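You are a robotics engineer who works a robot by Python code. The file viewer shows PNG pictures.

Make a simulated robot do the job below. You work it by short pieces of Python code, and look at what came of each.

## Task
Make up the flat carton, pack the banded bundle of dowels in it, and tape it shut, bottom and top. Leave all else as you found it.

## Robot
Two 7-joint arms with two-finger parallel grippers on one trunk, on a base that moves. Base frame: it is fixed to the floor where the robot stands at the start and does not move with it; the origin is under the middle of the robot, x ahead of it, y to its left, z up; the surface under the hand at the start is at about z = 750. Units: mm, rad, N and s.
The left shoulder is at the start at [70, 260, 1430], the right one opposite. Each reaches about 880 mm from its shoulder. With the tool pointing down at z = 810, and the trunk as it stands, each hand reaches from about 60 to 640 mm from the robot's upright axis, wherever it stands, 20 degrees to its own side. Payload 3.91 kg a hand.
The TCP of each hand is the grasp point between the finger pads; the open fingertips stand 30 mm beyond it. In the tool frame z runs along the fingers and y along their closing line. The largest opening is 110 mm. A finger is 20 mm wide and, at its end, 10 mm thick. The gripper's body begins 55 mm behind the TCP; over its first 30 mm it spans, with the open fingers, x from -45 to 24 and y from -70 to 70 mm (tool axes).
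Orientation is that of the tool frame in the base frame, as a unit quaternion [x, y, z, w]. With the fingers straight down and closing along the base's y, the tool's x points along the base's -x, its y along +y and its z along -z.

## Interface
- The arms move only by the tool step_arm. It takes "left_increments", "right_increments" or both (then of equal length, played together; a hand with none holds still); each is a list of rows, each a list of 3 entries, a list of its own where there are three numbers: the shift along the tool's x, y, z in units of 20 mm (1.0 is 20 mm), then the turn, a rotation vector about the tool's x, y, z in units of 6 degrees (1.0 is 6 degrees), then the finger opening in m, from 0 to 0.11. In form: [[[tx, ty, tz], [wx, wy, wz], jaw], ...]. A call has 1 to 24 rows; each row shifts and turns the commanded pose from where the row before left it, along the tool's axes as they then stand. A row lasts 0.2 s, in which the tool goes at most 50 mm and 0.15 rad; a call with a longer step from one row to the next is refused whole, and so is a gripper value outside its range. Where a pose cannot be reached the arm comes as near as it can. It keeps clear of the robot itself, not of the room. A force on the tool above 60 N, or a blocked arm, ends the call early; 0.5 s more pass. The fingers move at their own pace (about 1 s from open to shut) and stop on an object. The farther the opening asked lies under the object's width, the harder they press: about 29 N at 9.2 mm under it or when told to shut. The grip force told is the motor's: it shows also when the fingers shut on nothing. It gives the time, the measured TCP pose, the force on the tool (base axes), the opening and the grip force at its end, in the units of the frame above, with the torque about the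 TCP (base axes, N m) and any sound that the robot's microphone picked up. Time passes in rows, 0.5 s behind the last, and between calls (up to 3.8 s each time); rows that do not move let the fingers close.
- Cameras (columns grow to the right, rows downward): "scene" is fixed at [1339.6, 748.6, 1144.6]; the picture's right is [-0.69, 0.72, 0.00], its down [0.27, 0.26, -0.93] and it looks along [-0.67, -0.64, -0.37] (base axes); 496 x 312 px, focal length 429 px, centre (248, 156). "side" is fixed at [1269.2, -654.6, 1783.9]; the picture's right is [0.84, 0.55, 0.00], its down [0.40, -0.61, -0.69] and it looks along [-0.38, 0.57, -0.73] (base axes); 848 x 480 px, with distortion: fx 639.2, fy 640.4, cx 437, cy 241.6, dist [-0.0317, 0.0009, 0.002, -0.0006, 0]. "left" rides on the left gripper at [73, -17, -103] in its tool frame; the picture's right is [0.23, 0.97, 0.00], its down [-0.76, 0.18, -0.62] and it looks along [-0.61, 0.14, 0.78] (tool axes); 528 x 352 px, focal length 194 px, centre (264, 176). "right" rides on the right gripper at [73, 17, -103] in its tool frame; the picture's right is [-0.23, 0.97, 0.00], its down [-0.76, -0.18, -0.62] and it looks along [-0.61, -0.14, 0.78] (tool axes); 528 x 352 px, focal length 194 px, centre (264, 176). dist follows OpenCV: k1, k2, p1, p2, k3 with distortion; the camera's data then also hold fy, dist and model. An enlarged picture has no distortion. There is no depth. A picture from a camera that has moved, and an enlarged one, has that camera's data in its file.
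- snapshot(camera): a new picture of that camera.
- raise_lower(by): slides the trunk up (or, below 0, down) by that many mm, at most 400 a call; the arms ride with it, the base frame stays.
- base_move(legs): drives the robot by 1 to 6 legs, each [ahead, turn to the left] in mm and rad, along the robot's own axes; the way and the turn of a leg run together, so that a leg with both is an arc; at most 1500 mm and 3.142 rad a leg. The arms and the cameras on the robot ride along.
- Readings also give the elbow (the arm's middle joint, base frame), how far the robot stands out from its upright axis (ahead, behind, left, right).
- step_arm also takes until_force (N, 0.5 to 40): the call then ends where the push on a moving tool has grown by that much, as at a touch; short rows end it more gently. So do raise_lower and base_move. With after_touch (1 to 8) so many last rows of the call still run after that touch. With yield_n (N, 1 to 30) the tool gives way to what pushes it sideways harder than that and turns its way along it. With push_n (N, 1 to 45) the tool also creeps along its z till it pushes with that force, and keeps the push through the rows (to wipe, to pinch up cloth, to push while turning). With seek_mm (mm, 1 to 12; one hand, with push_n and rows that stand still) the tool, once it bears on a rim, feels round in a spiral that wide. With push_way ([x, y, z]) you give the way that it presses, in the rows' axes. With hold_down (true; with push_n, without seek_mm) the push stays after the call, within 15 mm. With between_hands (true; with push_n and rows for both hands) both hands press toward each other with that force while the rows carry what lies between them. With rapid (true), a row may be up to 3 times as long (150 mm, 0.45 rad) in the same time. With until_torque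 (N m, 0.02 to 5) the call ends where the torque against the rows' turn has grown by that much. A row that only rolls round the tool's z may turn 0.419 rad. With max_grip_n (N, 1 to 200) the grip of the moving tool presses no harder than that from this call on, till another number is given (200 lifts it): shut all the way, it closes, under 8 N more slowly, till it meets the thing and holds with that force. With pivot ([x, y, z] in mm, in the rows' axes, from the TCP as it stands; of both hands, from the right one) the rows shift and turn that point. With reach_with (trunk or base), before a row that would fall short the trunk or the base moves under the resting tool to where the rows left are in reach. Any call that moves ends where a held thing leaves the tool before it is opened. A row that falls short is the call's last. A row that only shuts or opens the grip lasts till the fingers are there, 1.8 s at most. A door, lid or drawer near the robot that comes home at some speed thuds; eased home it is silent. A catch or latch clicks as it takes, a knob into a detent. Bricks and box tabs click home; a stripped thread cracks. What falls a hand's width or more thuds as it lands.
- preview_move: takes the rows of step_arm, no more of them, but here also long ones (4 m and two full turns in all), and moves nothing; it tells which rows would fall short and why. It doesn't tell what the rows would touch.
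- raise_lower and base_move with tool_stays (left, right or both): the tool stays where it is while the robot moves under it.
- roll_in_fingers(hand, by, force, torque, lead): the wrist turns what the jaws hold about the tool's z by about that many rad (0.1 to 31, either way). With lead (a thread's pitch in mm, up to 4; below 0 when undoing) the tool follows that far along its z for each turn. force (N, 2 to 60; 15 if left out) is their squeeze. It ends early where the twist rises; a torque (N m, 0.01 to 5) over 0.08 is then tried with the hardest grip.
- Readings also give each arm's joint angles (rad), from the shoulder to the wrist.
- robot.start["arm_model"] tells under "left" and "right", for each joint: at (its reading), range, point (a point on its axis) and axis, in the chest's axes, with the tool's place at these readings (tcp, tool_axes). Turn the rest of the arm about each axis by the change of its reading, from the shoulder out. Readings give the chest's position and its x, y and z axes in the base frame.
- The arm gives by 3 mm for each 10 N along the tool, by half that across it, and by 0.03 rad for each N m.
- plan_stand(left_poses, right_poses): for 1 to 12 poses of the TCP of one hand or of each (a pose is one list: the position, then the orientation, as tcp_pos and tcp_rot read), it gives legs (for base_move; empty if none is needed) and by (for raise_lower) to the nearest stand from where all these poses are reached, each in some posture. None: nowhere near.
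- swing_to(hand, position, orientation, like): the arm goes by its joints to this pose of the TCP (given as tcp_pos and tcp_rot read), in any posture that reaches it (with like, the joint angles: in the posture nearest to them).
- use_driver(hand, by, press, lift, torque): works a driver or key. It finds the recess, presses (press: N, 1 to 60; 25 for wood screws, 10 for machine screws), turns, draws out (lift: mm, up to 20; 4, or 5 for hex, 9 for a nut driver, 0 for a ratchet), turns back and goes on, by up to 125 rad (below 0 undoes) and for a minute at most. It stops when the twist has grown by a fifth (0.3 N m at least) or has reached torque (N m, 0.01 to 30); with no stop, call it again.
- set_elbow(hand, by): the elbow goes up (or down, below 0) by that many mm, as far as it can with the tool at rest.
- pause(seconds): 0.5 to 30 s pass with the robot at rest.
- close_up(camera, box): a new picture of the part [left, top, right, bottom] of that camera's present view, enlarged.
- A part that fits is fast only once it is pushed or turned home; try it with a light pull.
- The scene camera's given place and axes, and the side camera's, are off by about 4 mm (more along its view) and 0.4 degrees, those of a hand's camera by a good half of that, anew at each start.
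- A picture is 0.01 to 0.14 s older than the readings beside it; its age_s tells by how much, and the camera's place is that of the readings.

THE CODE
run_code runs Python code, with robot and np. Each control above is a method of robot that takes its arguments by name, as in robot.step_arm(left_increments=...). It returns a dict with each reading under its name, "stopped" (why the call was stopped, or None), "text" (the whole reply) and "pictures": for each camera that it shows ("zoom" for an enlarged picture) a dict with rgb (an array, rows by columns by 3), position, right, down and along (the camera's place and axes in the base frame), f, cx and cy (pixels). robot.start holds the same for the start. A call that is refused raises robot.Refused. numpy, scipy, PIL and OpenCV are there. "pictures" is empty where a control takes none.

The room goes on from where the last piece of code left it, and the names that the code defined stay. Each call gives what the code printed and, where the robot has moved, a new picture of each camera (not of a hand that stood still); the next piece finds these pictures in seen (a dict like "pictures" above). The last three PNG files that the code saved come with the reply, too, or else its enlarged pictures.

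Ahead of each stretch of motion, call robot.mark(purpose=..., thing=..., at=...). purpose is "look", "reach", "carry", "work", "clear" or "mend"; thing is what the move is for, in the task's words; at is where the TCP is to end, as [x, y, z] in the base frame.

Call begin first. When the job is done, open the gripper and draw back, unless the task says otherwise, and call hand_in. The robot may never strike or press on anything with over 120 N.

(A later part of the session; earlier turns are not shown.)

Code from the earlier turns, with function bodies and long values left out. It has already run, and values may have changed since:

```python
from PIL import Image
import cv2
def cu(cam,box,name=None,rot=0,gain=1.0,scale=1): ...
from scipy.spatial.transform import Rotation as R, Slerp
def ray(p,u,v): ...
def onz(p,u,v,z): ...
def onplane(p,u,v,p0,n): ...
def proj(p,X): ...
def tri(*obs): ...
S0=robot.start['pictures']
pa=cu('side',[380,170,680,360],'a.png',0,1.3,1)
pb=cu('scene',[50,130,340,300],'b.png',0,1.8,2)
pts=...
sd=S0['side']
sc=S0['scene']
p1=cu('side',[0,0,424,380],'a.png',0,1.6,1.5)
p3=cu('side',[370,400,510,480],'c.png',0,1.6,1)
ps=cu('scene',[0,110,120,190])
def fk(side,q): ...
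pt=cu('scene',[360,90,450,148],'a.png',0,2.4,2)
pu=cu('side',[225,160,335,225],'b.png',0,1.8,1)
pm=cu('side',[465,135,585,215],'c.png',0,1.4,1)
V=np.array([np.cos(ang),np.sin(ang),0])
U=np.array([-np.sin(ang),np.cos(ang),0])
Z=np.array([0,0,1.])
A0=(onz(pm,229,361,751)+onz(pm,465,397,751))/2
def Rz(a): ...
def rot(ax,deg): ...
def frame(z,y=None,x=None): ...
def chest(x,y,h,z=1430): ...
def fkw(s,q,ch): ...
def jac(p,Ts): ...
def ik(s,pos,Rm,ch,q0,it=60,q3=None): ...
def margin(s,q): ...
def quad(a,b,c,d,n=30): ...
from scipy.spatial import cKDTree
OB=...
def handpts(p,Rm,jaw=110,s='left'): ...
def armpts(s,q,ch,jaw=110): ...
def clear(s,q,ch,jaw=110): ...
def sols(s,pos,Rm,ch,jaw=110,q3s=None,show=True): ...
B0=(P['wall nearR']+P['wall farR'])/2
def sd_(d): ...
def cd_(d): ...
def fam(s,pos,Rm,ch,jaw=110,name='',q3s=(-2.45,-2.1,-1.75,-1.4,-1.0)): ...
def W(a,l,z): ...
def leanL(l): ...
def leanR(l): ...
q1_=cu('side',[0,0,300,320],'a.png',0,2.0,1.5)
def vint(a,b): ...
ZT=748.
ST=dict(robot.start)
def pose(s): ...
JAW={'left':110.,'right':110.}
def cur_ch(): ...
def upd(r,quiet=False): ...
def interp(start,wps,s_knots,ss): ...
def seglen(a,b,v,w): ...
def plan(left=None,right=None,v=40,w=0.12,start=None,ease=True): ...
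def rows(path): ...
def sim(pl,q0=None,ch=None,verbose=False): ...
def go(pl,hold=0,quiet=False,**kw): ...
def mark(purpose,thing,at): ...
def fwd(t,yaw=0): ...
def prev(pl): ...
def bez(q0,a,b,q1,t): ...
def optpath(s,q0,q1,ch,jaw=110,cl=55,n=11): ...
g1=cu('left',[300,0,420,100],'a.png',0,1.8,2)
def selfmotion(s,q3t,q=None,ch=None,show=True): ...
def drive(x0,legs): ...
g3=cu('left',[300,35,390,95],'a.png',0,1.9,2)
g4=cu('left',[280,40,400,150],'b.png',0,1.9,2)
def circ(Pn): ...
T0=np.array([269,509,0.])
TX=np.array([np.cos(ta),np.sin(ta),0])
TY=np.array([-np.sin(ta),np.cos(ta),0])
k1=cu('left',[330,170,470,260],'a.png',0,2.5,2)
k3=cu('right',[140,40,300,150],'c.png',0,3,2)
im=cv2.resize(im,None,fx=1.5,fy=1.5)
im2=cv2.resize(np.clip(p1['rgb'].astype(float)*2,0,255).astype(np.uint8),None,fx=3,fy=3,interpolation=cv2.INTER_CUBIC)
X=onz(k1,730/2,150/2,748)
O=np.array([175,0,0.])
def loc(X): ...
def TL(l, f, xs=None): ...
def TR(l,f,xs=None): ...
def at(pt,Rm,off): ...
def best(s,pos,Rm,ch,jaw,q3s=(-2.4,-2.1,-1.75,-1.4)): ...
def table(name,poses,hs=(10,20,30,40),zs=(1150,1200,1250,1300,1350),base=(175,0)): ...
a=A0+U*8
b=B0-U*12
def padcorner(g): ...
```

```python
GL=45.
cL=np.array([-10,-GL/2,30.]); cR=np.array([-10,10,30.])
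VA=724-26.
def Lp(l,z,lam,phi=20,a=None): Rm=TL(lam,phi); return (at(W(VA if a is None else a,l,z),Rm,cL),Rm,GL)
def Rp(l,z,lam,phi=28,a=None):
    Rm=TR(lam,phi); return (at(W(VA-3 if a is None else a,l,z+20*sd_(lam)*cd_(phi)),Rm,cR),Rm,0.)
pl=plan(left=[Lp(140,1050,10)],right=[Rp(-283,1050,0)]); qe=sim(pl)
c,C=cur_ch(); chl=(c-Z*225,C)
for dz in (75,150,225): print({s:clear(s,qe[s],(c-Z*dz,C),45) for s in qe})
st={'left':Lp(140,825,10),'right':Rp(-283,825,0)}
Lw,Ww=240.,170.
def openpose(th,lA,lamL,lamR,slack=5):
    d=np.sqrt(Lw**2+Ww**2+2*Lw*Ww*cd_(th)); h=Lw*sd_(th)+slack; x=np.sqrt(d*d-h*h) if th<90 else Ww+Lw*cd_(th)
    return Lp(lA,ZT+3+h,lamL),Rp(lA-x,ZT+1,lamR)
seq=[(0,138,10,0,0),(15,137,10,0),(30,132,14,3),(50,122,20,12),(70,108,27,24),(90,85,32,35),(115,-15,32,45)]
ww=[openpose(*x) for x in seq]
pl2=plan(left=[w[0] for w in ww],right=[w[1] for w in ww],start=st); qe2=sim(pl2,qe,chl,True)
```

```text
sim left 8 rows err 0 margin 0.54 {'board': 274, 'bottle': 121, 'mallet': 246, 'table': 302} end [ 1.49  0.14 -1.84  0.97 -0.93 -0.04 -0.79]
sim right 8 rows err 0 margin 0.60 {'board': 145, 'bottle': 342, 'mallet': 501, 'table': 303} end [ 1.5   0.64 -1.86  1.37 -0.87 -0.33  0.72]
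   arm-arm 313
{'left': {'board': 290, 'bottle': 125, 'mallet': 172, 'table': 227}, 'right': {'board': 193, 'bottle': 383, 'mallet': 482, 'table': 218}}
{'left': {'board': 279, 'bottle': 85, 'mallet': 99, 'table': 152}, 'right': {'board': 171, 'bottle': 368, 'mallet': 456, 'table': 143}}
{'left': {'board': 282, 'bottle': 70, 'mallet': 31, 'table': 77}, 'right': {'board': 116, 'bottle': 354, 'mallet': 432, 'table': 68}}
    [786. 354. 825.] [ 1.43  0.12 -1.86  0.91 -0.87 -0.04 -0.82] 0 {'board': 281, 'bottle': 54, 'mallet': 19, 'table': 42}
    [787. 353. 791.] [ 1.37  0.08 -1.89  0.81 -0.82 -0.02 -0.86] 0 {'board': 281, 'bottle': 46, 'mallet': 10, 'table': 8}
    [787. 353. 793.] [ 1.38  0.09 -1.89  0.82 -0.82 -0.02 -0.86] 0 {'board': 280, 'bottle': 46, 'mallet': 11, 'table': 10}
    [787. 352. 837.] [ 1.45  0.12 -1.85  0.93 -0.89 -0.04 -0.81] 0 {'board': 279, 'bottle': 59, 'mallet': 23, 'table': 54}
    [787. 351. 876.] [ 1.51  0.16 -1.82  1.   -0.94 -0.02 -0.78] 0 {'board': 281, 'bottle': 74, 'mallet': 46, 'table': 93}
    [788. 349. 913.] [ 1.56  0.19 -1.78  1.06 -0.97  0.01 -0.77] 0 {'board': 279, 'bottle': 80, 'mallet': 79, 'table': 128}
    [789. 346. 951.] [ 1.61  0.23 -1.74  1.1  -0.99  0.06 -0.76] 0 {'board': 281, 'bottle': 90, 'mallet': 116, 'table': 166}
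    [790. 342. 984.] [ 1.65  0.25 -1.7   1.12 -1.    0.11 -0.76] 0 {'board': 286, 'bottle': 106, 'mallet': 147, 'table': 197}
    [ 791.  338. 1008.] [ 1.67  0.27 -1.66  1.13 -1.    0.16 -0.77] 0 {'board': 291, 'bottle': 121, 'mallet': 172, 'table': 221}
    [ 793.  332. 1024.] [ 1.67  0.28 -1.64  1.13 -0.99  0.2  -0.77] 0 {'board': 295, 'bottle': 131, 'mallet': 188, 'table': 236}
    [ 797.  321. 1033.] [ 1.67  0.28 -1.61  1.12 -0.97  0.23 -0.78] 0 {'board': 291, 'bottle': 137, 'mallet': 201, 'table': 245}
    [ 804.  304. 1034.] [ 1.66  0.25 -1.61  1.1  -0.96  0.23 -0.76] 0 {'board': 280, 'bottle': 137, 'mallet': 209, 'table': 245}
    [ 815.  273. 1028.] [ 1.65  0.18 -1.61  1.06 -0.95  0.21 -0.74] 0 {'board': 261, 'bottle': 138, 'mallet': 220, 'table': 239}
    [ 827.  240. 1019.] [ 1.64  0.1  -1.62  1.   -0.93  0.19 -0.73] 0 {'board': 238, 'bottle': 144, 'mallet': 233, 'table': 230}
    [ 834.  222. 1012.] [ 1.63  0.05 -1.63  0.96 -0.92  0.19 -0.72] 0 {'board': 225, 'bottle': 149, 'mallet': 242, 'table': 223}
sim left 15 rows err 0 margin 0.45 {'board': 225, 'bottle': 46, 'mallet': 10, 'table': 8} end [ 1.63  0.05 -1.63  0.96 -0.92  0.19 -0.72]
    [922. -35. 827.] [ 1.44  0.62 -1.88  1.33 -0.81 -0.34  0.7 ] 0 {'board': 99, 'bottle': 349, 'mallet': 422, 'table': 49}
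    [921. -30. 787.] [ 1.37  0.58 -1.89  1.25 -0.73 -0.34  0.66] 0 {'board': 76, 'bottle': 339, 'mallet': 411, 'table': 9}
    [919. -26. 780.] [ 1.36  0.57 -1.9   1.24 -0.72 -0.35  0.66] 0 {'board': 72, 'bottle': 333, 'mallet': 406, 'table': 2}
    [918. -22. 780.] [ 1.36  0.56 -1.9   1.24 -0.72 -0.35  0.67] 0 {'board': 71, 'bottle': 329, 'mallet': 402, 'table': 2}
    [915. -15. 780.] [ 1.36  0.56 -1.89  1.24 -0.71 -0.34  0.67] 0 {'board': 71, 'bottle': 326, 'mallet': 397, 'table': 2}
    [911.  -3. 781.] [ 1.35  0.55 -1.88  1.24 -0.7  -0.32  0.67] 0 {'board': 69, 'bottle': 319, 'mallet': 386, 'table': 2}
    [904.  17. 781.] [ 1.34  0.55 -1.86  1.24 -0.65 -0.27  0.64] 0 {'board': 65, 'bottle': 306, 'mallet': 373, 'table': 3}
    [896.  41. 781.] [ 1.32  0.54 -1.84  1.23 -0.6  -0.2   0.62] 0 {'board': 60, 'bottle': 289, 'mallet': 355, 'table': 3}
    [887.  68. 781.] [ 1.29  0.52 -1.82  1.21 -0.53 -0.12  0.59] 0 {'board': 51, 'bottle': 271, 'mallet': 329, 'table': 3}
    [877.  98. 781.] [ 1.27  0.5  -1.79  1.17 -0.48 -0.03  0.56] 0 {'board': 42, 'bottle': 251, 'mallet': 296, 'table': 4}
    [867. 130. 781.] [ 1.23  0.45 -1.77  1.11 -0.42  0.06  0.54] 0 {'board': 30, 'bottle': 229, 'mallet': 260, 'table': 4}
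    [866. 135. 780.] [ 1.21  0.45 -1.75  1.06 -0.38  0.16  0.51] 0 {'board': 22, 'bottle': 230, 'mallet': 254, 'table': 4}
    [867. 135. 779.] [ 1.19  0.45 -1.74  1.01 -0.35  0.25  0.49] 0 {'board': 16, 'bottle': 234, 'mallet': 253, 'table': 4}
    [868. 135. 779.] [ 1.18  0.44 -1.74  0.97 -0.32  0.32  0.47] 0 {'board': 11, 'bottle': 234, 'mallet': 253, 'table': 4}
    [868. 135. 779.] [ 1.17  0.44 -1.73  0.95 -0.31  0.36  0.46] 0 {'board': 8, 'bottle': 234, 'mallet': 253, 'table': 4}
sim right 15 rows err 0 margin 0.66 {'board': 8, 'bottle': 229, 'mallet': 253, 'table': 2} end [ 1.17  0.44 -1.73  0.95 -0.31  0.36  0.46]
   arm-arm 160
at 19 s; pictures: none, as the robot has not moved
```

```python
qr=selfmotion('right',-2.3)
q0={'left':np.array(ST['left_joint angles']),'right':qr}
PHI=24
pl=plan(left=[Lp(140,1030,10)],right=[Rp(-283,1030,0,PHI)]); qe=sim(pl,q0)
def openpose(th,lA,lamL,lamR,slack=5,phi=24):
    d=np.sqrt(Lw**2+Ww**2+2*Lw*Ww*cd_(th)); h=Lw*sd_(th)+slack; x=np.sqrt(d*d-h*h) if th<90 else Ww+Lw*cd_(th)
    return Lp(lA,ZT+3+h,lamL),Rp(lA-x,ZT+1,lamR,phi)
for dz in (190,215,240):
  for phi in (20,24,28):
    chl=(c-Z*dz,C); st={'left':Lp(140,1030-dz,10),'right':Rp(-283,1030-dz,0,PHI)}
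    seq=[(0,138,10,0,0),(15,137,10,0,5),(30,132,14,3,5),(50,120,20,12,5),(70,100,27,24,5),(90,70,32,35,5),(115,-30,32,42,5)]
    ww=[openpose(*x,phi) for x in seq]; print(dz,phi)
    pl2=plan(right=[w[1] for w in ww],start=st); qe2=sim(pl2,qe,chl)
```

```text
right [ 1.43  1.05 -1.84  1.86 -0.41  0.09  0.8 ] 0 dz 16 {'board': 108, 'bottle': 331, 'mallet': 507, 'table': 333}
right [ 1.52  1.03 -1.99  1.86 -0.32  0.1   0.83] 0 dz 32 {'board': 108, 'bottle': 331, 'mallet': 507, 'table': 333}
right [ 1.62  1.   -2.15  1.86 -0.23  0.11  0.86] 0 dz 48 {'board': 108, 'bottle': 331, 'mallet': 507, 'table': 333}
right [ 1.71  0.97 -2.3   1.87 -0.14  0.11  0.89] 0 dz 66 {'board': 108, 'bottle': 331, 'mallet': 507, 'table': 333}
sim left 8 rows err 0 margin 0.53 {'board': 274, 'bottle': 117, 'mallet': 227, 'table': 282} end [ 1.46  0.13 -1.85  0.94 -0.9  -0.04 -0.81]
sim right 8 rows err 0 margin 0.13 {'board': 144, 'bottle': 341, 'mallet': 497, 'table': 283} end [ 1.7   0.46 -2.43  1.32 -0.57 -0.06  1.  ]
   arm-arm 313
190 20
sim right 10 rows err 0 margin 0.12 {'board': 48, 'bottle': 246, 'mallet': 268, 'table': 2} end [ 1.25  0.32 -2.17  0.76 -0.03  0.55  0.87]
   arm-arm 177
190 24
sim right 10 rows err 0 margin 0.12 {'board': 50, 'bottle': 243, 'mallet': 268, 'table': 2} end [ 1.25  0.35 -2.2   0.83  0.04  0.46  0.85]
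   arm-arm 178
190 28
sim right 10 rows err 0 margin 0.12 {'board': 51, 'bottle': 240, 'mallet': 268, 'table': 2} end [ 1.25  0.36 -2.23  0.88  0.11  0.39  0.84]
   arm-arm 178
215 20
sim right 9 rows err 0 margin 0.13 {'board': 50, 'bottle': 246, 'mallet': 268, 'table': 2} end [ 1.31  0.36 -2.17  0.87 -0.07  0.5   0.88]
   arm-arm 168
215 24
sim right 10 rows err 0 margin 0.13 {'board': 52, 'bottle': 243, 'mallet': 268, 'table': 2} end [ 1.31  0.38 -2.2   0.93  0.    0.42  0.86]
   arm-arm 168
215 28
sim right 10 rows err 0 margin 0.13 {'board': 52, 'bottle': 240, 'mallet': 268, 'table': 2} end [ 1.32  0.4  -2.23  0.98  0.07  0.35  0.83]
   arm-arm 168
240 20
sim right 9 rows err 0 margin 0.13 {'board': 50, 'bottle': 246, 'mallet': 268, 'table': 2} end [ 1.37  0.4  -2.17  0.96 -0.1   0.47  0.88]
   arm-arm 160
240 24
sim right 9 rows err 0 margin 0.13 {'board': 51, 'bottle': 243, 'mallet': 268, 'table': 2} end [ 1.37  0.42 -2.19  1.02 -0.03  0.39  0.86]
   arm-arm 160
240 28
sim right 9 rows err 0 margin 0.13 {'board': 52, 'bottle': 240, 'mallet': 268, 'table': 2} end [ 1.37  0.43 -2.22  1.07  0.04  0.32  0.84]
   arm-arm 160
at 19 s; pictures: none, as the robot has not moved
```

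```python
mark('reach','flat carton',Lp(139,812,10)[0])
upd(robot.set_elbow(hand='right',by=65),True)
pl=plan(left=[Lp(139,1027,10)],right=[Rp(-283,1010,0,PHI)]); qe=sim(pl); go(pl)
c,C=cur_ch()
print({s:clear(s,np.array(ST[s+'_joint angles']),(c-Z*215,C),45) for s in qe})
if clear('right',np.array(ST['right_joint angles']),(c-Z*215,C),45)['board']>60:
    r=upd(robot.raise_lower(by=-215)); print(ST['chest position'])
```

```text
| stops so far: 1
sim left 8 rows err 0 margin 0.53 {'board': 273, 'bottle': 116, 'mallet': 224, 'table': 279} end [ 1.45  0.13 -1.85  0.93 -0.89 -0.04 -0.81]
sim right 8 rows err 0 margin 0.14 {'board': 144, 'bottle': 341, 'mallet': 493, 'table': 263} end [ 1.65  0.45 -2.43  1.29 -0.55 -0.07  0.99]
   arm-arm 313
l [ 785.   355.5 1061.7] F [0.2 0.8 0.2] T [-0.01  0.03 -0.01] gap 45.1 0.0 q [ 1.45  0.14 -1.85  0.94 -0.89 -0.05 -0.81]
r [ 922.6  -34.6 1039.8] F [-0.1  0.3 -0.4] T [ 0.   -0.02  0.01] gap 0.1 22.6 q [ 1.55  0.53 -2.15  1.26 -0.71 -0.16  0.83]
  | left joints allow a turn about the tool's z of: [2.618, -6.283] / right joints allow a turn about the tool's z of: [6.283, -4.014] / stops so far: 1
   err l [-1.6  1.7 -0.2] 0.4 deg
   err r [-2.9  2.8 -1.7] 0.1 deg
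{'left': {'board': 282, 'bottle': 64, 'mallet': 24, 'table': 64}, 'right': {'board': 137, 'bottle': 350, 'mallet': 422, 'table': 38}}
l [786.  355.3 847.4] F [-1.   0.8  0.4] T [ 0.02 -0.01 -0.01] gap 45.1 0.0 q [ 1.45  0.13 -1.85  0.93 -0.9  -0.04 -0.81]
r [922.8 -36.3 826.5] F [-0.2  0.4  0.3] T [ 0.   -0.02 -0.02] gap 0.1 23.0 q [ 1.56  0.53 -2.16  1.27 -0.71 -0.16  0.84]
  | stops so far: 1
[169.5, -2.2, 1216.3]
at 25 s; pictures: scene, right, left, side
```

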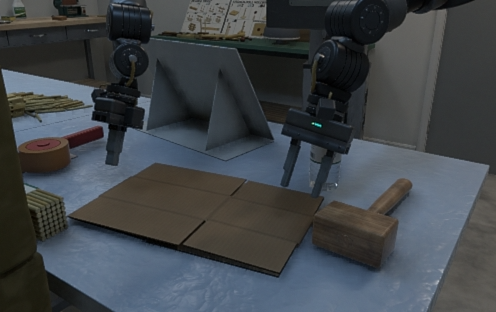

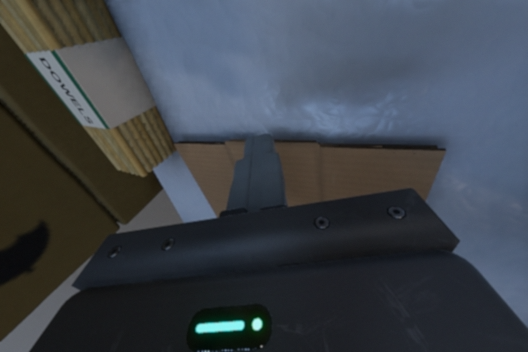

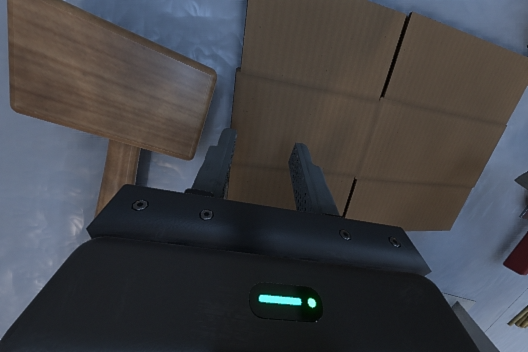

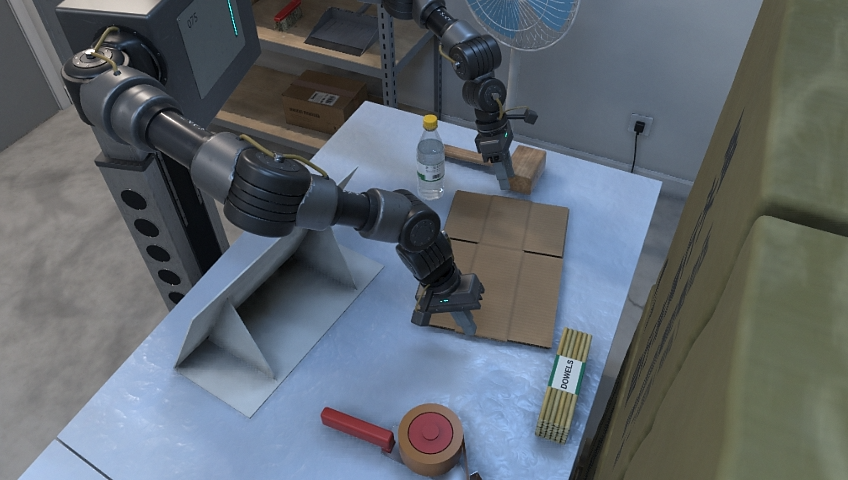

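```python
def tipbox(s):
    p,Rm=pose(s); g=ST[s+'_finger_gap']; L=[]
    for sy in (-1,1):
        L.append([p+Rm@np.array([x,sy*(g/2+y),30]) for x,y in ((-10,0),(10,0),(10,10),(-10,10))])
    return L
def show(p,name,gain=1.5,scale=1,polys=(),pts=()):
    im=np.clip(p['rgb'].astype(float)*gain,0,255).astype(np.uint8)
    im=np.ascontiguousarray(cv2.resize(im,None,fx=scale,fy=scale,interpolation=cv2.INTER_CUBIC))
    for pl_ in polys: cv2.polylines(im,[np.round(proj(p,np.array(pl_))*scale).astype(np.int32)],True,(0,255,0),1,cv2.LINE_AA)
    for X in pts: cv2.circle(im,tuple(int(x) for x in np.round(proj(p,X)*scale)),3,(255,0,0),-1)
    Image.fromarray(im).save(name)
tb=tipbox('left')+tipbox('right')
m1=cu('left',[160,40,340,160]); show(m1,'a.png',1.8,2,tipbox('left'),[W(VA,139,ZT)])
m2=cu('right',[165,90,345,210]); show(m2,'b.png',1.8,2,tipbox('right'),[W(VA,-283,ZT)])
m3=cu('side',[400,150,600,350]); show(m3,'c.png',1.5,1.5,tb)
```

```text
at 25 s; pictures: a.png, b.png, c.png
```

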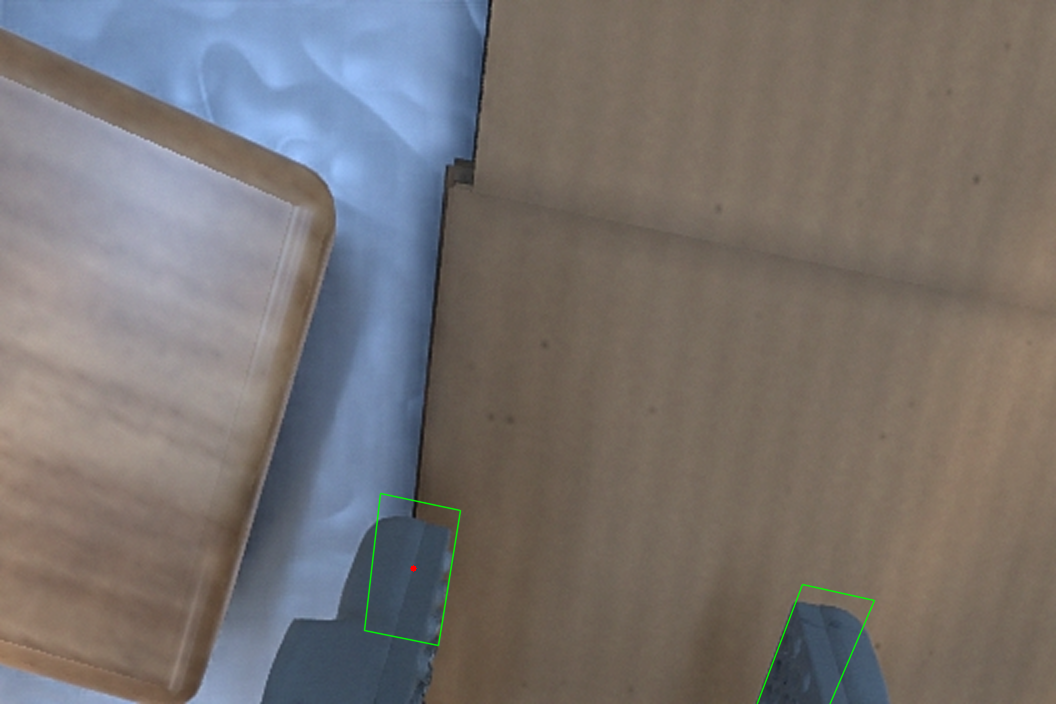

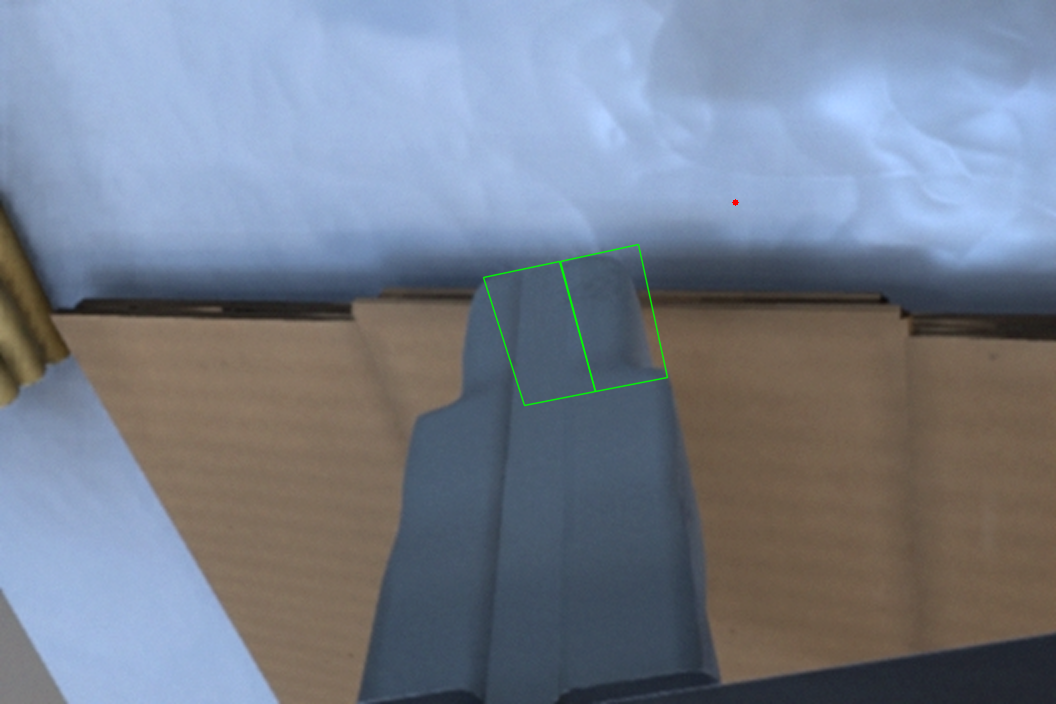

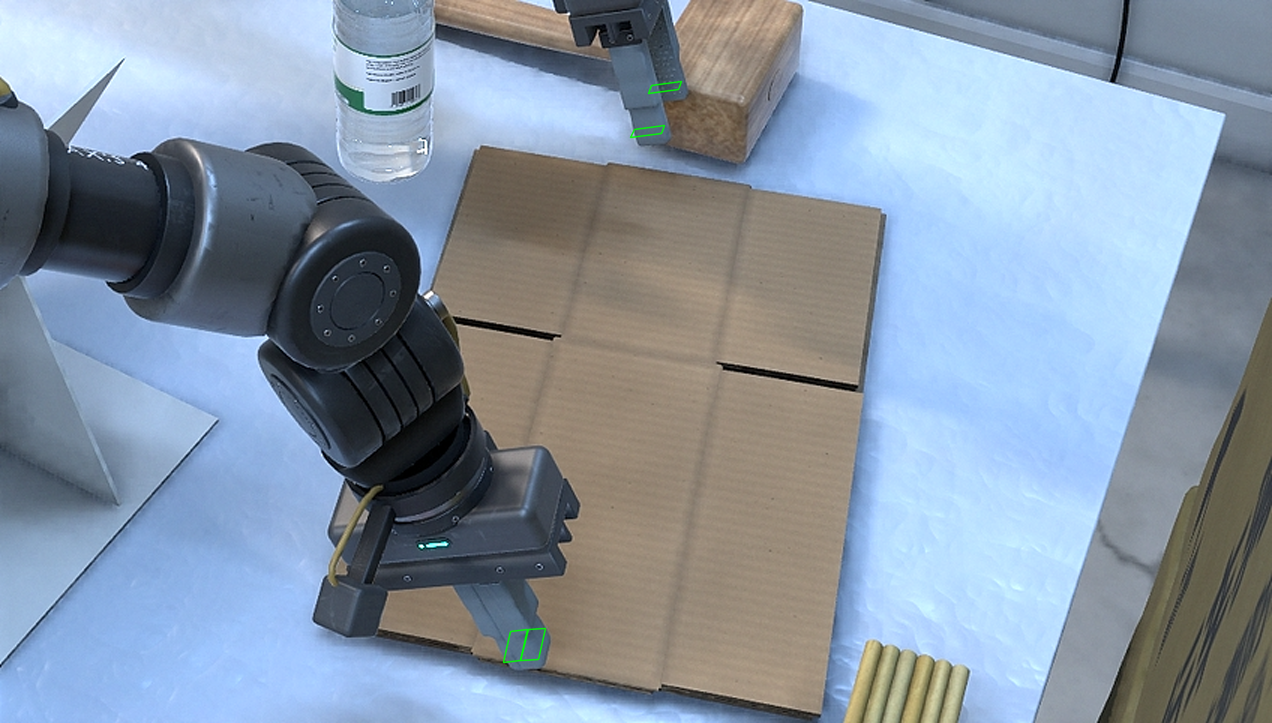

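```python
n1=cu('left',[330,0,528,240]); show(n1,'a.png',1.8,2)
n2=cu('right',[140,100,470,220]); show(n2,'b.png',1.8,2)
n3=cu('scene',[80,120,350,290]); show(n3,'c.png',2,2.5,tb)
```

```text
at 25 s; pictures: a.png, b.png, c.png
```

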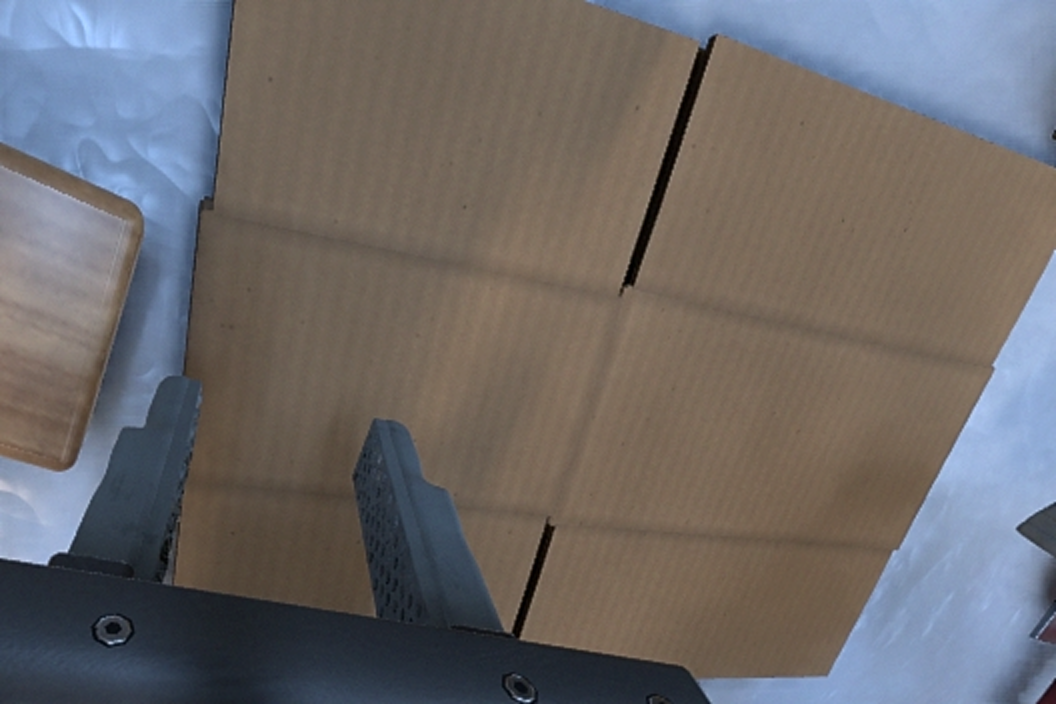

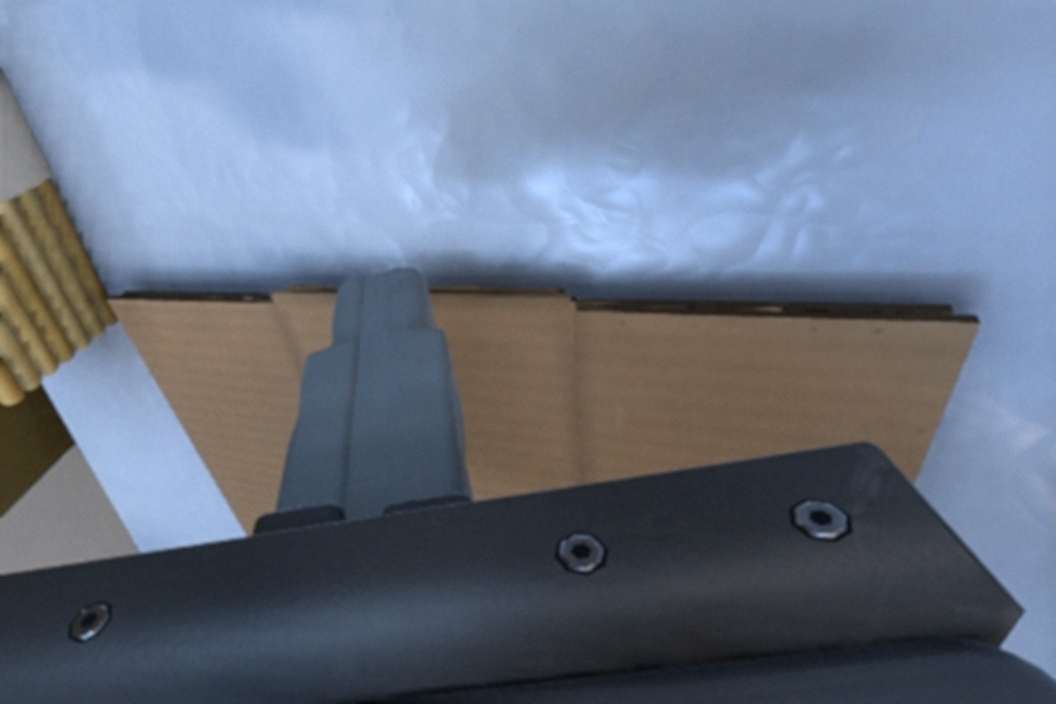

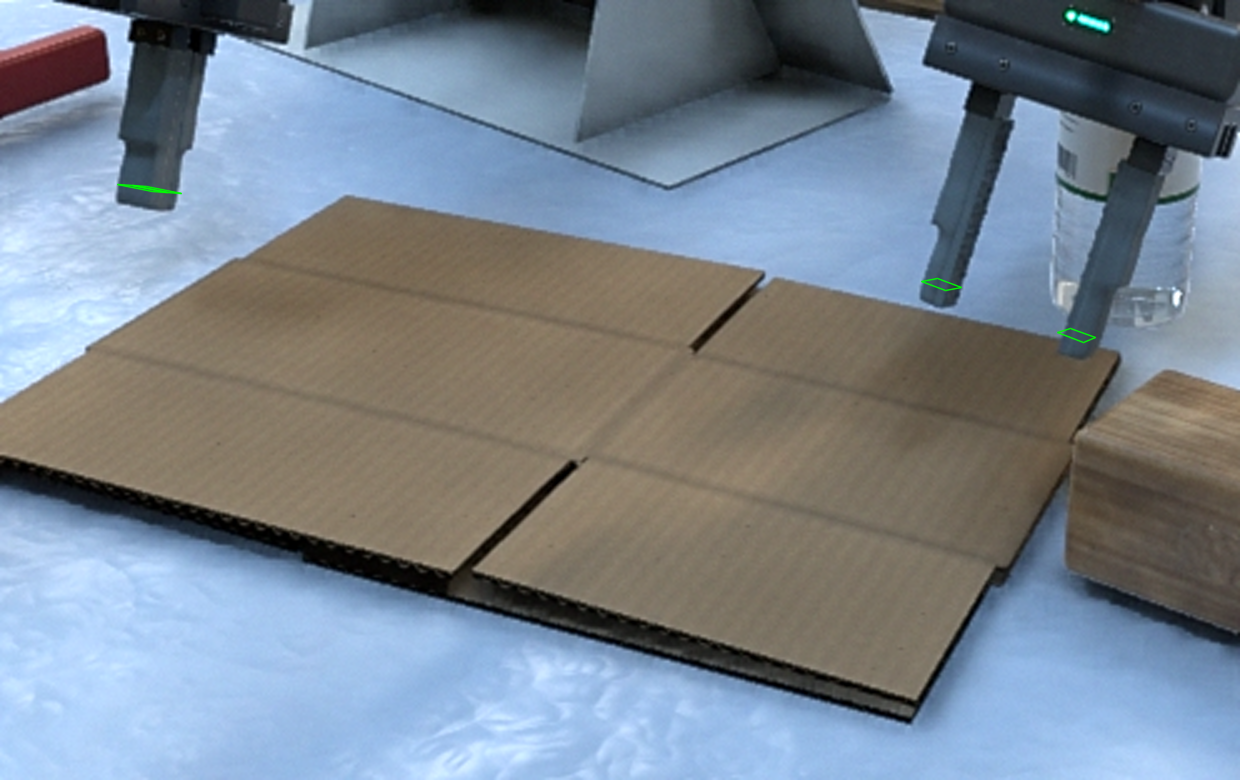

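```python
from scipy.optimize import least_squares
OBS=[]  # (cam, picture, point name or fixed xyz, u, v, sigma mm)
for k,(a,b) in pts.items():
    if 'root' in k: continue
    OBS+= [('side',pa,k,*a,.8),('scene',pb,k,b[0]/2,b[1]/2,.8)]
OBS+=[('side',pa,'bb',54,243,.8),('scene',pb,'bb',300.5,63,.8),('left',S0['left'],'bb',20,163,2)]
for k,uv in {'far slot R':(716,34),'far slot L':(699,45),'wall farR':(994,367),'wall nearR':(900,549),'near-right':(829,675)}.items(): OBS.append(('left',n1,k,uv[0]/2,uv[1]/2,.8))
OBS.append(('left',m1,'wall farL',449/2,186/2,.8))
OBS+=[('right',n2,'near-right',978/2,322/2,.8),('right',m2,'wall nearR',902/2,306/2,.8),('right',m2,'wall farR',352/2,299/2,.8)]
for k,uv in {'far-right':(452,48),'far slot R':(792,308),'far slot L':(808,312),'far-left':(957,420)}.items(): OBS.append(('right',k3,k,uv[0]/2,uv[1]/2,1.2))
OBS+=[('side',p3,'blade',649,429,.8),('left',g3,'blade',569/2,99,1.5),('side',p3,'hub',367,189,.8),('left',g3,'hub',194,275,1.5),('scene',ps,'hub',337/2,129,.8),('left',g1,'hub',526/2,159/2,1.5),
 ('side',p3,'plate',149,148,.8),('left',g4,'plate',333/2,419/2,1.5),('left',g1,'plate',333/2,365/2,1.5),('scene',ps,'plate',605/2,180,.8),
 ('side',pa,'tFL',759,30,1),('right',k3,'tFL',849/2,528/2,2),('side',sd,'tNL',366,101,2),('scene',sc,'tNL',489,166,3)]
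tl_,tr_=tipbox('left'),tipbox('right'); cen=lambda a:np.mean(a,0)
OBS+=[('scene',n3,cen(tr_[0]+tr_[1]),146/2.5,207/2.5,.8),('scene',n3,cen(tl_[1]),939/2.5,300/2.5,.8),('scene',n3,cen(tl_[0]),1075/2.5,352/2.5,.8),
 ('side',m3,cen(tr_[0]+tr_[1]),528/1.5,653/1.5,1),('side',m3,cen(tl_[1]),653/1.5,141/1.5,1),('side',m3,cen(tl_[0]),670/1.5,97/1.5,1),
 ('scene',pt,np.array([499.7,328.3,863.8]),155/2,393/2,.8),('scene',pt,np.array([499.7,448.1,863.8]),752/2,528/2,.8),
 ('side',pu,np.array([525.4,-104.7,938.6]),355,427,1),('side',pu,np.array([525.4,15.3,938.6]),667,165,1)]
OBS+=[('left',m1,tl_[0][1],226,263.5,1),('left',m1,tl_[1][1],398.5,301.5,1),('right',m2,tr_[0][1],280,131.5,1)]
CAMS=['side','scene','left','right']; CAL={c:np.zeros(6) for c in CAMS}
def fix(p,cam,x=None):
    x=CAL[cam] if x is None else x
    M=np.array([p['right'],p['down'],p['along']]).T; M2=M@R.from_rotvec(x[3:]/1000).as_matrix()
    q=dict(p); q['position']=np.array(p['position'])+M@x[:3]; q['right'],q['down'],q['along']=M2.T; return q
def runBA():
    names=sorted({o[2] for o in OBS if isinstance(o[2],str)})
    X0=[tri(*[(o[1],o[3],o[4]) for o in OBS if isinstance(o[2],str) and o[2]==n])[0] for n in names]
    def res(x):
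        r=[]
        for cam,p,k,u,v,sg in OBS:
            i=CAMS.index(cam); q=fix(p,cam,x[6*i:6*i+6]); X=x[24+3*names.index(k):][:3] if isinstance(k,str) else k
            o,d=ray(q,u,v); e=(X-o)-d*((X-o)@d); r+=list(e/sg)
        for i in range(4): r+=list(x[6*i:6*i+6]/(np.array([3,3,6,5,5,5])*(1 if i<2 else .6)))
        return np.array(r)
    s=least_squares(res,np.r_[np.zeros(24),np.ravel(X0)],loss='soft_l1')
    for i,c_ in enumerate(CAMS): CAL[c_]=s.x[6*i:6*i+6]; print(c_,CAL[c_])
    print('res',np.linalg.norm(s.fun[:-24].reshape(-1,3),axis=1).round(1))
    return {n:s.x[24+3*i:][:3] for i,n in enumerate(names)}
PP=runBA()
for n in PP: print(n,PP[n].round(1),loc(PP[n]))
_cu=cu
def cu(cam,box,*a,**k): return fix(_cu(cam,box,*a,**k),cam)
m1f=fix(m1,'left'); zt=PP['wall farL'][2]
print([loc(onz(m1f,u/2,v/2,zt)) for u,v in [(449,186),(418,515)]])
print([loc(onz(fix(pm,'side'),u,v,751)) for u,v in [(284,321),(455,364)]])
```

```text
side [-0.025 -0.665 -6.433  3.579 -2.924 -0.955]
scene [ 0.134  0.366  0.338  9.545  0.746 -1.069]
left [ 0.55  -0.715 -4.951  4.259 -0.46   1.856]
right [ 0.745 -0.465  1.384 -2.166 -0.668 -0.314]
res [0.8 0.6 0.2 0.2 0.3 0.4 0.7 0.4 0.5 0.5 0.5 0.5 1.1 0.6 1.3 0.2 0.1 0.6 0.2 0.7 0.6 0.5 0.3 0.3 1.1 0.2 0.7 0.6 0.5 0.7 0.6 0.5 0.2 0.6 1.4 0.2 1.7
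 0.5 0.4 1.  0.1 0.9 0.  0.8 0.  0.9 0.5 0.3 0.3 0.7 0.1 0.1 0.8 1.1 0.4 0.9 0.3 0.6 0.9 2.3 0.8 1.3 1.2 0.8 0.8]
bb [674.2  40.4 753.2] [ 482.7 -133.7  753.2]
blade [1085.4 -261.3  803.2] [ 765.2 -558.3  803.2]
far slot L [983.8 267.1 762.4] [851.4 -27.2 762.4]
far slot R [990.1 262.5 762. ] [855.6 -33.6 762. ]
far-left [928.  421.2 756.4] [851.9 136.8 756.4]
far-right [1070.4   43.6  761.6] [ 855.9 -266.8  761.6]
hub [ 986.6 -247.3  808. ] [ 677.2 -511.1  808. ]
near slot L [734.5 176.2 761.9] [586.  -26.8 761.9]
near slot R [735.1 168.2 763.8] [583.8 -34.5 763.8]
near-left [678.7 328.1 757.2] [585.8 135.  757.2]
near-right [814.7 -51.5 763.1] [ 583.  -268.2  763.1]
plate [ 910.2 -248.8  753.2] [ 604.9 -486.3  753.2]
tFL [1081.4  638.1  752.9] [1070.4  287.7  752.9]
tNL [257.3 513.5 750.5] [253.8 454.  750.5]
wall farL [845.9 395.  755.7] [765.8 140.4 755.7]
wall farR [992.1   9.9 762. ] [ 770.7 -271.5  762. ]
wall nearR [896.4 -26.1 762. ] [ 668.5 -272.4  762. ]
[array([765.6, 140.8, 755.7]), array([711.5, 140.5, 755.7])]
[array([688.9, 174.3, 751. ]), array([759.7, 164.4, 751. ])]
at 25 s; pictures: none, as the robot has not moved
```

```python
ZT=750.
sdf,scf=fix(sd,'side'),fix(sc,'scene')
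print(tri((sdf,430,118),(scf,330,86)),tri((sdf,359,165),(scf,237,49)),tri((sdf,193,319),(scf,131,36)))
OB={k:cKDTree(t.data+np.array([-4,-1,8])) for k,t in OB.items()}
VA=692.
mark('reach','flat carton',Lp(143.5,751.5,10)[0])
go(plan(left=[Lp(143.5,760,10)],right=[Rp(-277,757,0,PHI)],v=20))
dn=lambda s,d:[(pose(s)[0]-Z*d,pose(s)[1],JAW[s])]
def corner(s,c): p,Rm=pose(s); return loc(p+Rm@c)
print(corner('left',cL),corner('right',cR))
m1=cu('left',[160,40,340,160],'a.png',0,1.8,2)
```

```text
(array([626.846, 292.005, 967.895]), [1.1, 1.1]) (array([ 633.807,   40.95 , 1015.58 ]), [0.6, 0.6]) (array([ 646.915, -379.379, 1015.77 ]), [0.9, 0.9])
l [778.5 354.6 794.3] F [ 0.1  0.7 -0.1] T [ 0.01 -0.01 -0.03] gap 45.1 0.0 q [ 1.36  0.13 -1.88  0.89 -0.8  -0.07 -0.85]
r [917.1 -33.2 787.7] F [ 0.   0.6 -0.7] T [0.03 0.   0.01] gap 0.1 22.5 q [ 1.46  0.52 -2.1   1.21 -0.69 -0.19  0.78]
  | left joints allow a turn about the tool's z of: [2.618, -6.283] / right joints allow a turn about the tool's z of: [6.283, -4.014] / stops so far: 1
   err l [-0.9 -1.4 -0.6] 0.5 deg
   err r [-0.7  0.6 -0.8] 0.1 deg
[690.9 142.5 759.4] [ 688.5 -276.2  756.2]
at 27 s; pictures: scene, right, left, side, a.png
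```

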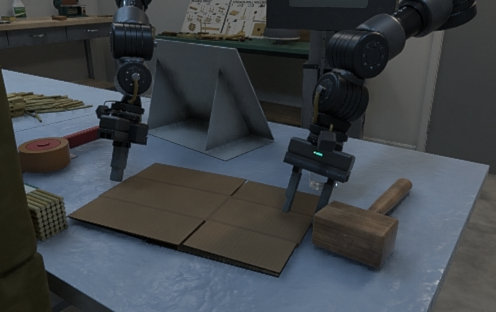

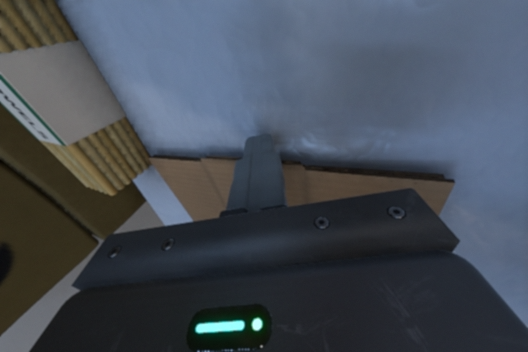

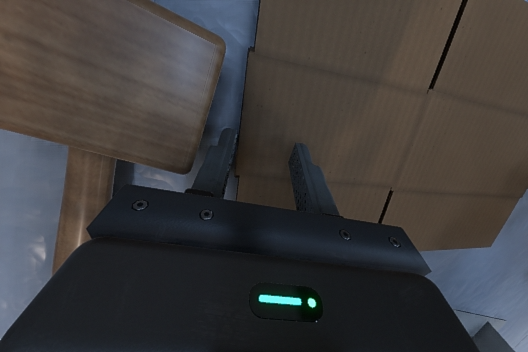

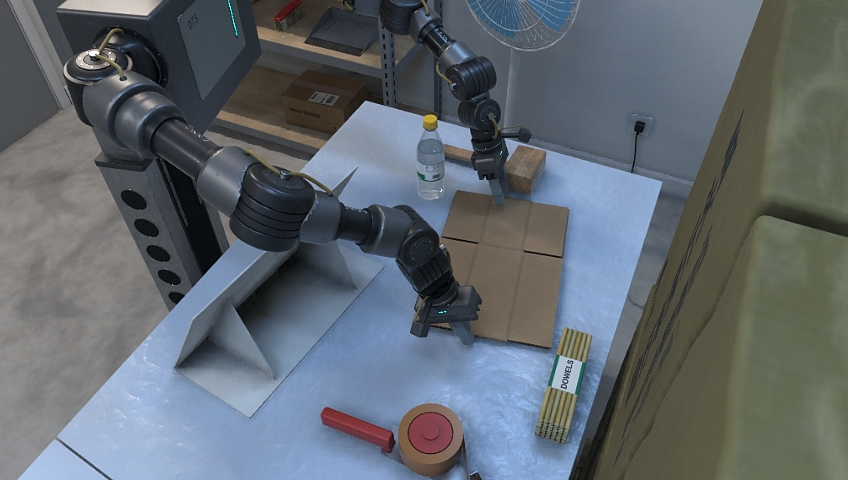

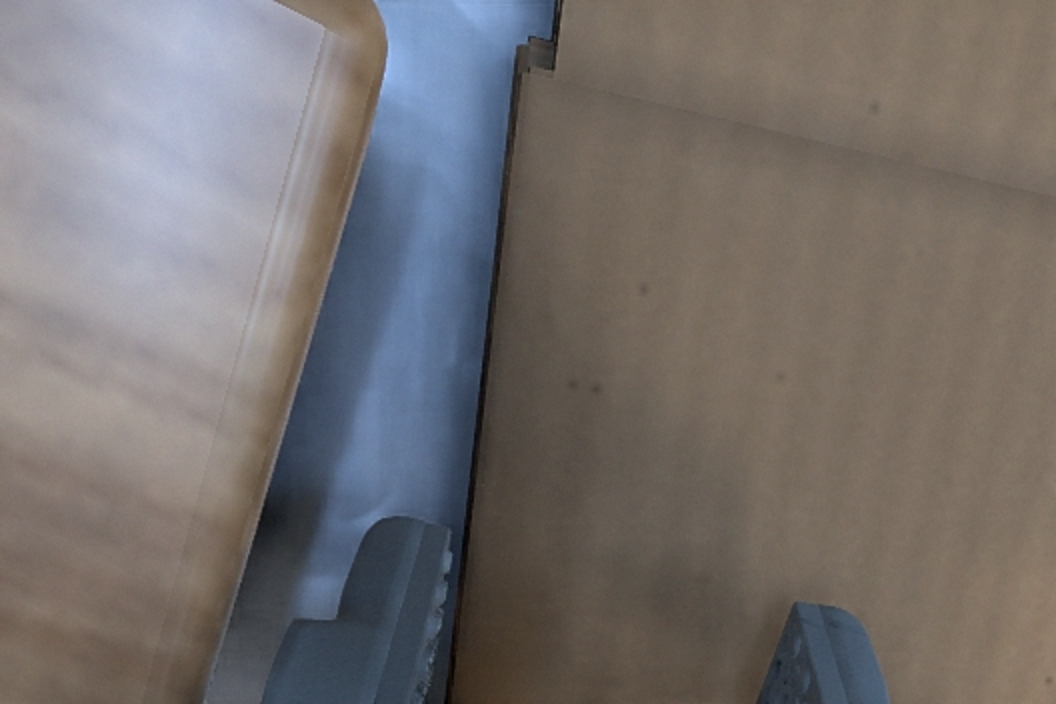

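```python
def shift(left=None,right=None,step=3,hold=0,quiet=False,**kw):
    w={s:[(pose(s)[0]+np.array(d,float),pose(s)[1],JAW[s])] for s,d in (('left',left),('right',right)) if d is not None}
    return go(plan(**w,v=step,ease=False),hold=hold,quiet=quiet,**kw)
_upd=upd
def upd(r,quiet=False):
    r=dict(r); r['text']='\n'.join(l for l in r['text'].split('\n') if 'joints allow' not in l and 'stops so far' not in l); return _upd(r,quiet)
shift(left=-Z*11+U*.7,step=1.5,until_force=3); print(corner('left',cL),corner('left',[-10,GL/2,30]))
shift(right=-Z*11,step=1.5,until_force=3); print(corner('right',cR))
m1=cu('left',[160,40,340,160],'a.png',0,1.8,1.5)
m2=cu('scene',[255,180,335,232],'b.png',0,2,1.5)
```

```text
l [780.5 354.7 785.5] F [-0.3 -0.2 -0.2] T [-0.01  0.01 -0.02] gap 44.8 0.1 q [ 1.35  0.11 -1.88  0.85 -0.79 -0.05 -0.87]
r [917.2 -33.5 787.4] F [-0.3  0.   0.5] T [ 0.04  0.01 -0.01] gap 0.1 23.0 q [ 1.46  0.52 -2.1   1.21 -0.69 -0.19  0.78]
  | stopped in row 7 (left hand): the force on the tool changed by as much as was asked; the commanded pose now lies on the row's line, as far along as the tool got
STOPPED stopped in row 7 (left hand): the force on the tool changed by as much as was asked; the commanded pose now lies on the row's line, as far along as the tool got
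[692.7 141.9 750.6] [690.   97.6 758.1]
l [779.6 356.3 786.7] F [-0.5  0.   0.8] T [0.01 0.03 0.01] gap 45.2 0.0 q [ 1.35  0.11 -1.88  0.85 -0.79 -0.05 -0.87]
r [918.7 -33.5 781.6] F [-0.1 -1.1  1.7] T [-0.03  0.02 -0.02] gap 0.1 22.4 q [ 1.44  0.51 -2.1   1.19 -0.68 -0.19  0.78]
  | stopped in row 7 (right hand): the force on the tool changed by as much as was asked; the commanded pose now lies on the row's line, as far along as the tool got
STOPPED stopped in row 7 (right hand): the force on the tool changed by as much as was asked; the commanded pose now lies on the row's line, as far along as the tool got
[ 689.8 -277.   750.1]
at 31 s; pictures: scene, right, left, side, a.png, b.png
```

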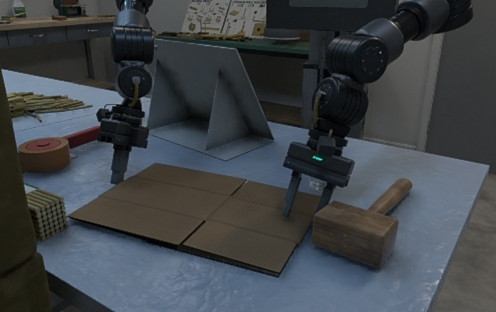

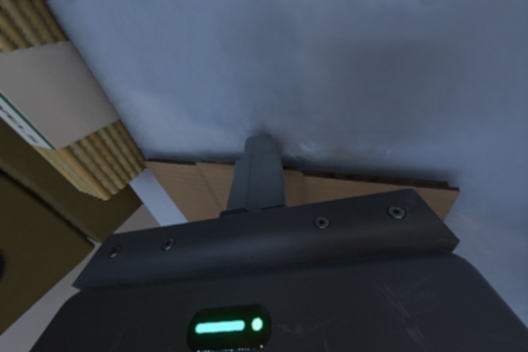

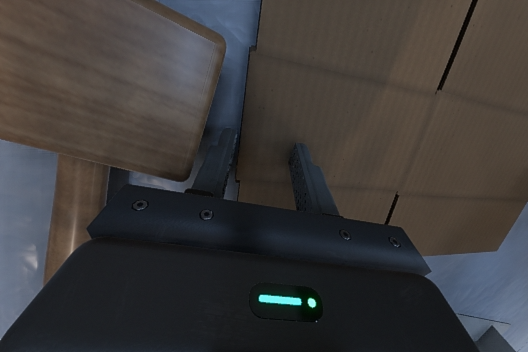

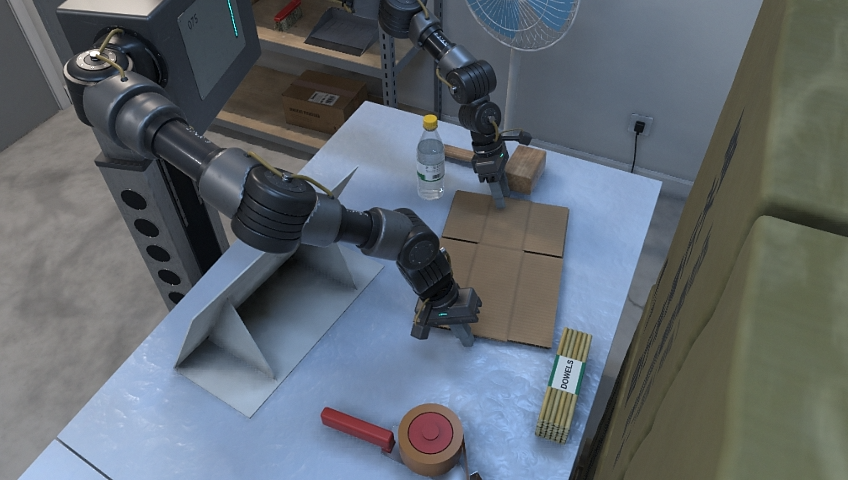

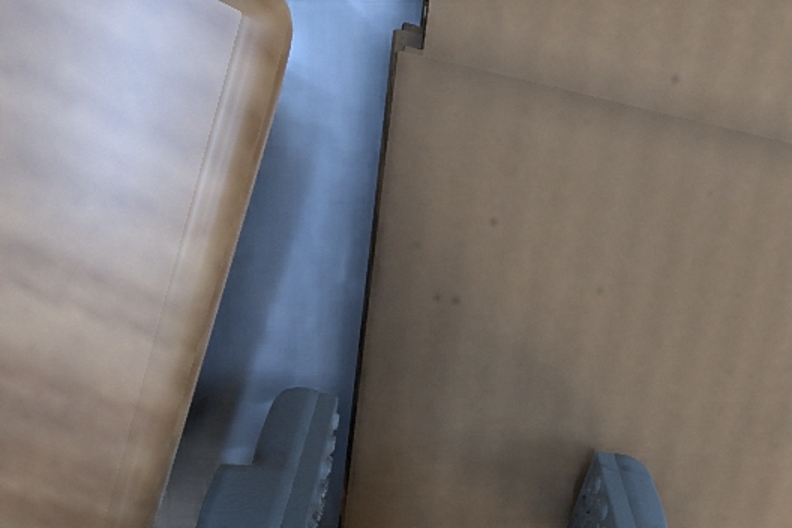

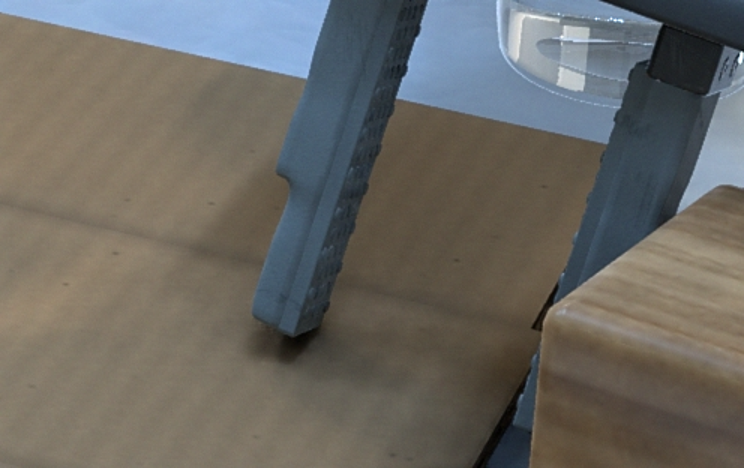

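```python
mark('work','flat carton',Lp(70,995,32)[0])
def FF(s): f=np.array(ST[s+'_force']); return np.array([f@V,f@U,f[2]]).round(1)
def stat(): print('   L',corner('left',cL),FF('left'),' R',corner('right',cR),FF('right'),'d %.1f'%np.linalg.norm(corner('left',cL)-corner('right',cR)))
shift(left=-Z*1.0-U*2,right=U*12+Z*1.0,step=1.5,until_force=8); stat()
m1=cu('left',[160,40,340,160],'a.png',0,1.8,1.5)
m2=cu('scene',[50,130,340,300],'b.png',0,2,2)
```

```text
l [780.3 354.4 786.3] F [-0.2  1.8  2.5] T [-0.02  0.   -0.02] gap 45.1 0.0 q [ 1.35  0.11 -1.88  0.84 -0.79 -0.05 -0.87]
r [914.7 -25.3 783.3] F [ 1.3 -3.3  1.1] T [-0.07 -0.04 -0.02] gap 0.1 22.5 q [ 1.44  0.5  -2.09  1.2  -0.7  -0.21  0.79]
   err l [ 0.  -0.   0.6] 0.1 deg
   err r [ 0.1 -3.1  0.7] 0.2 deg
   L [692.5 141.6 751.4] [0.4 1.8 2.5]  R [ 689.  -268.1  751.8] [ 0.1 -3.5  1.1] d 409.7
at 33 s; pictures: scene, right, side, a.png, b.png
```

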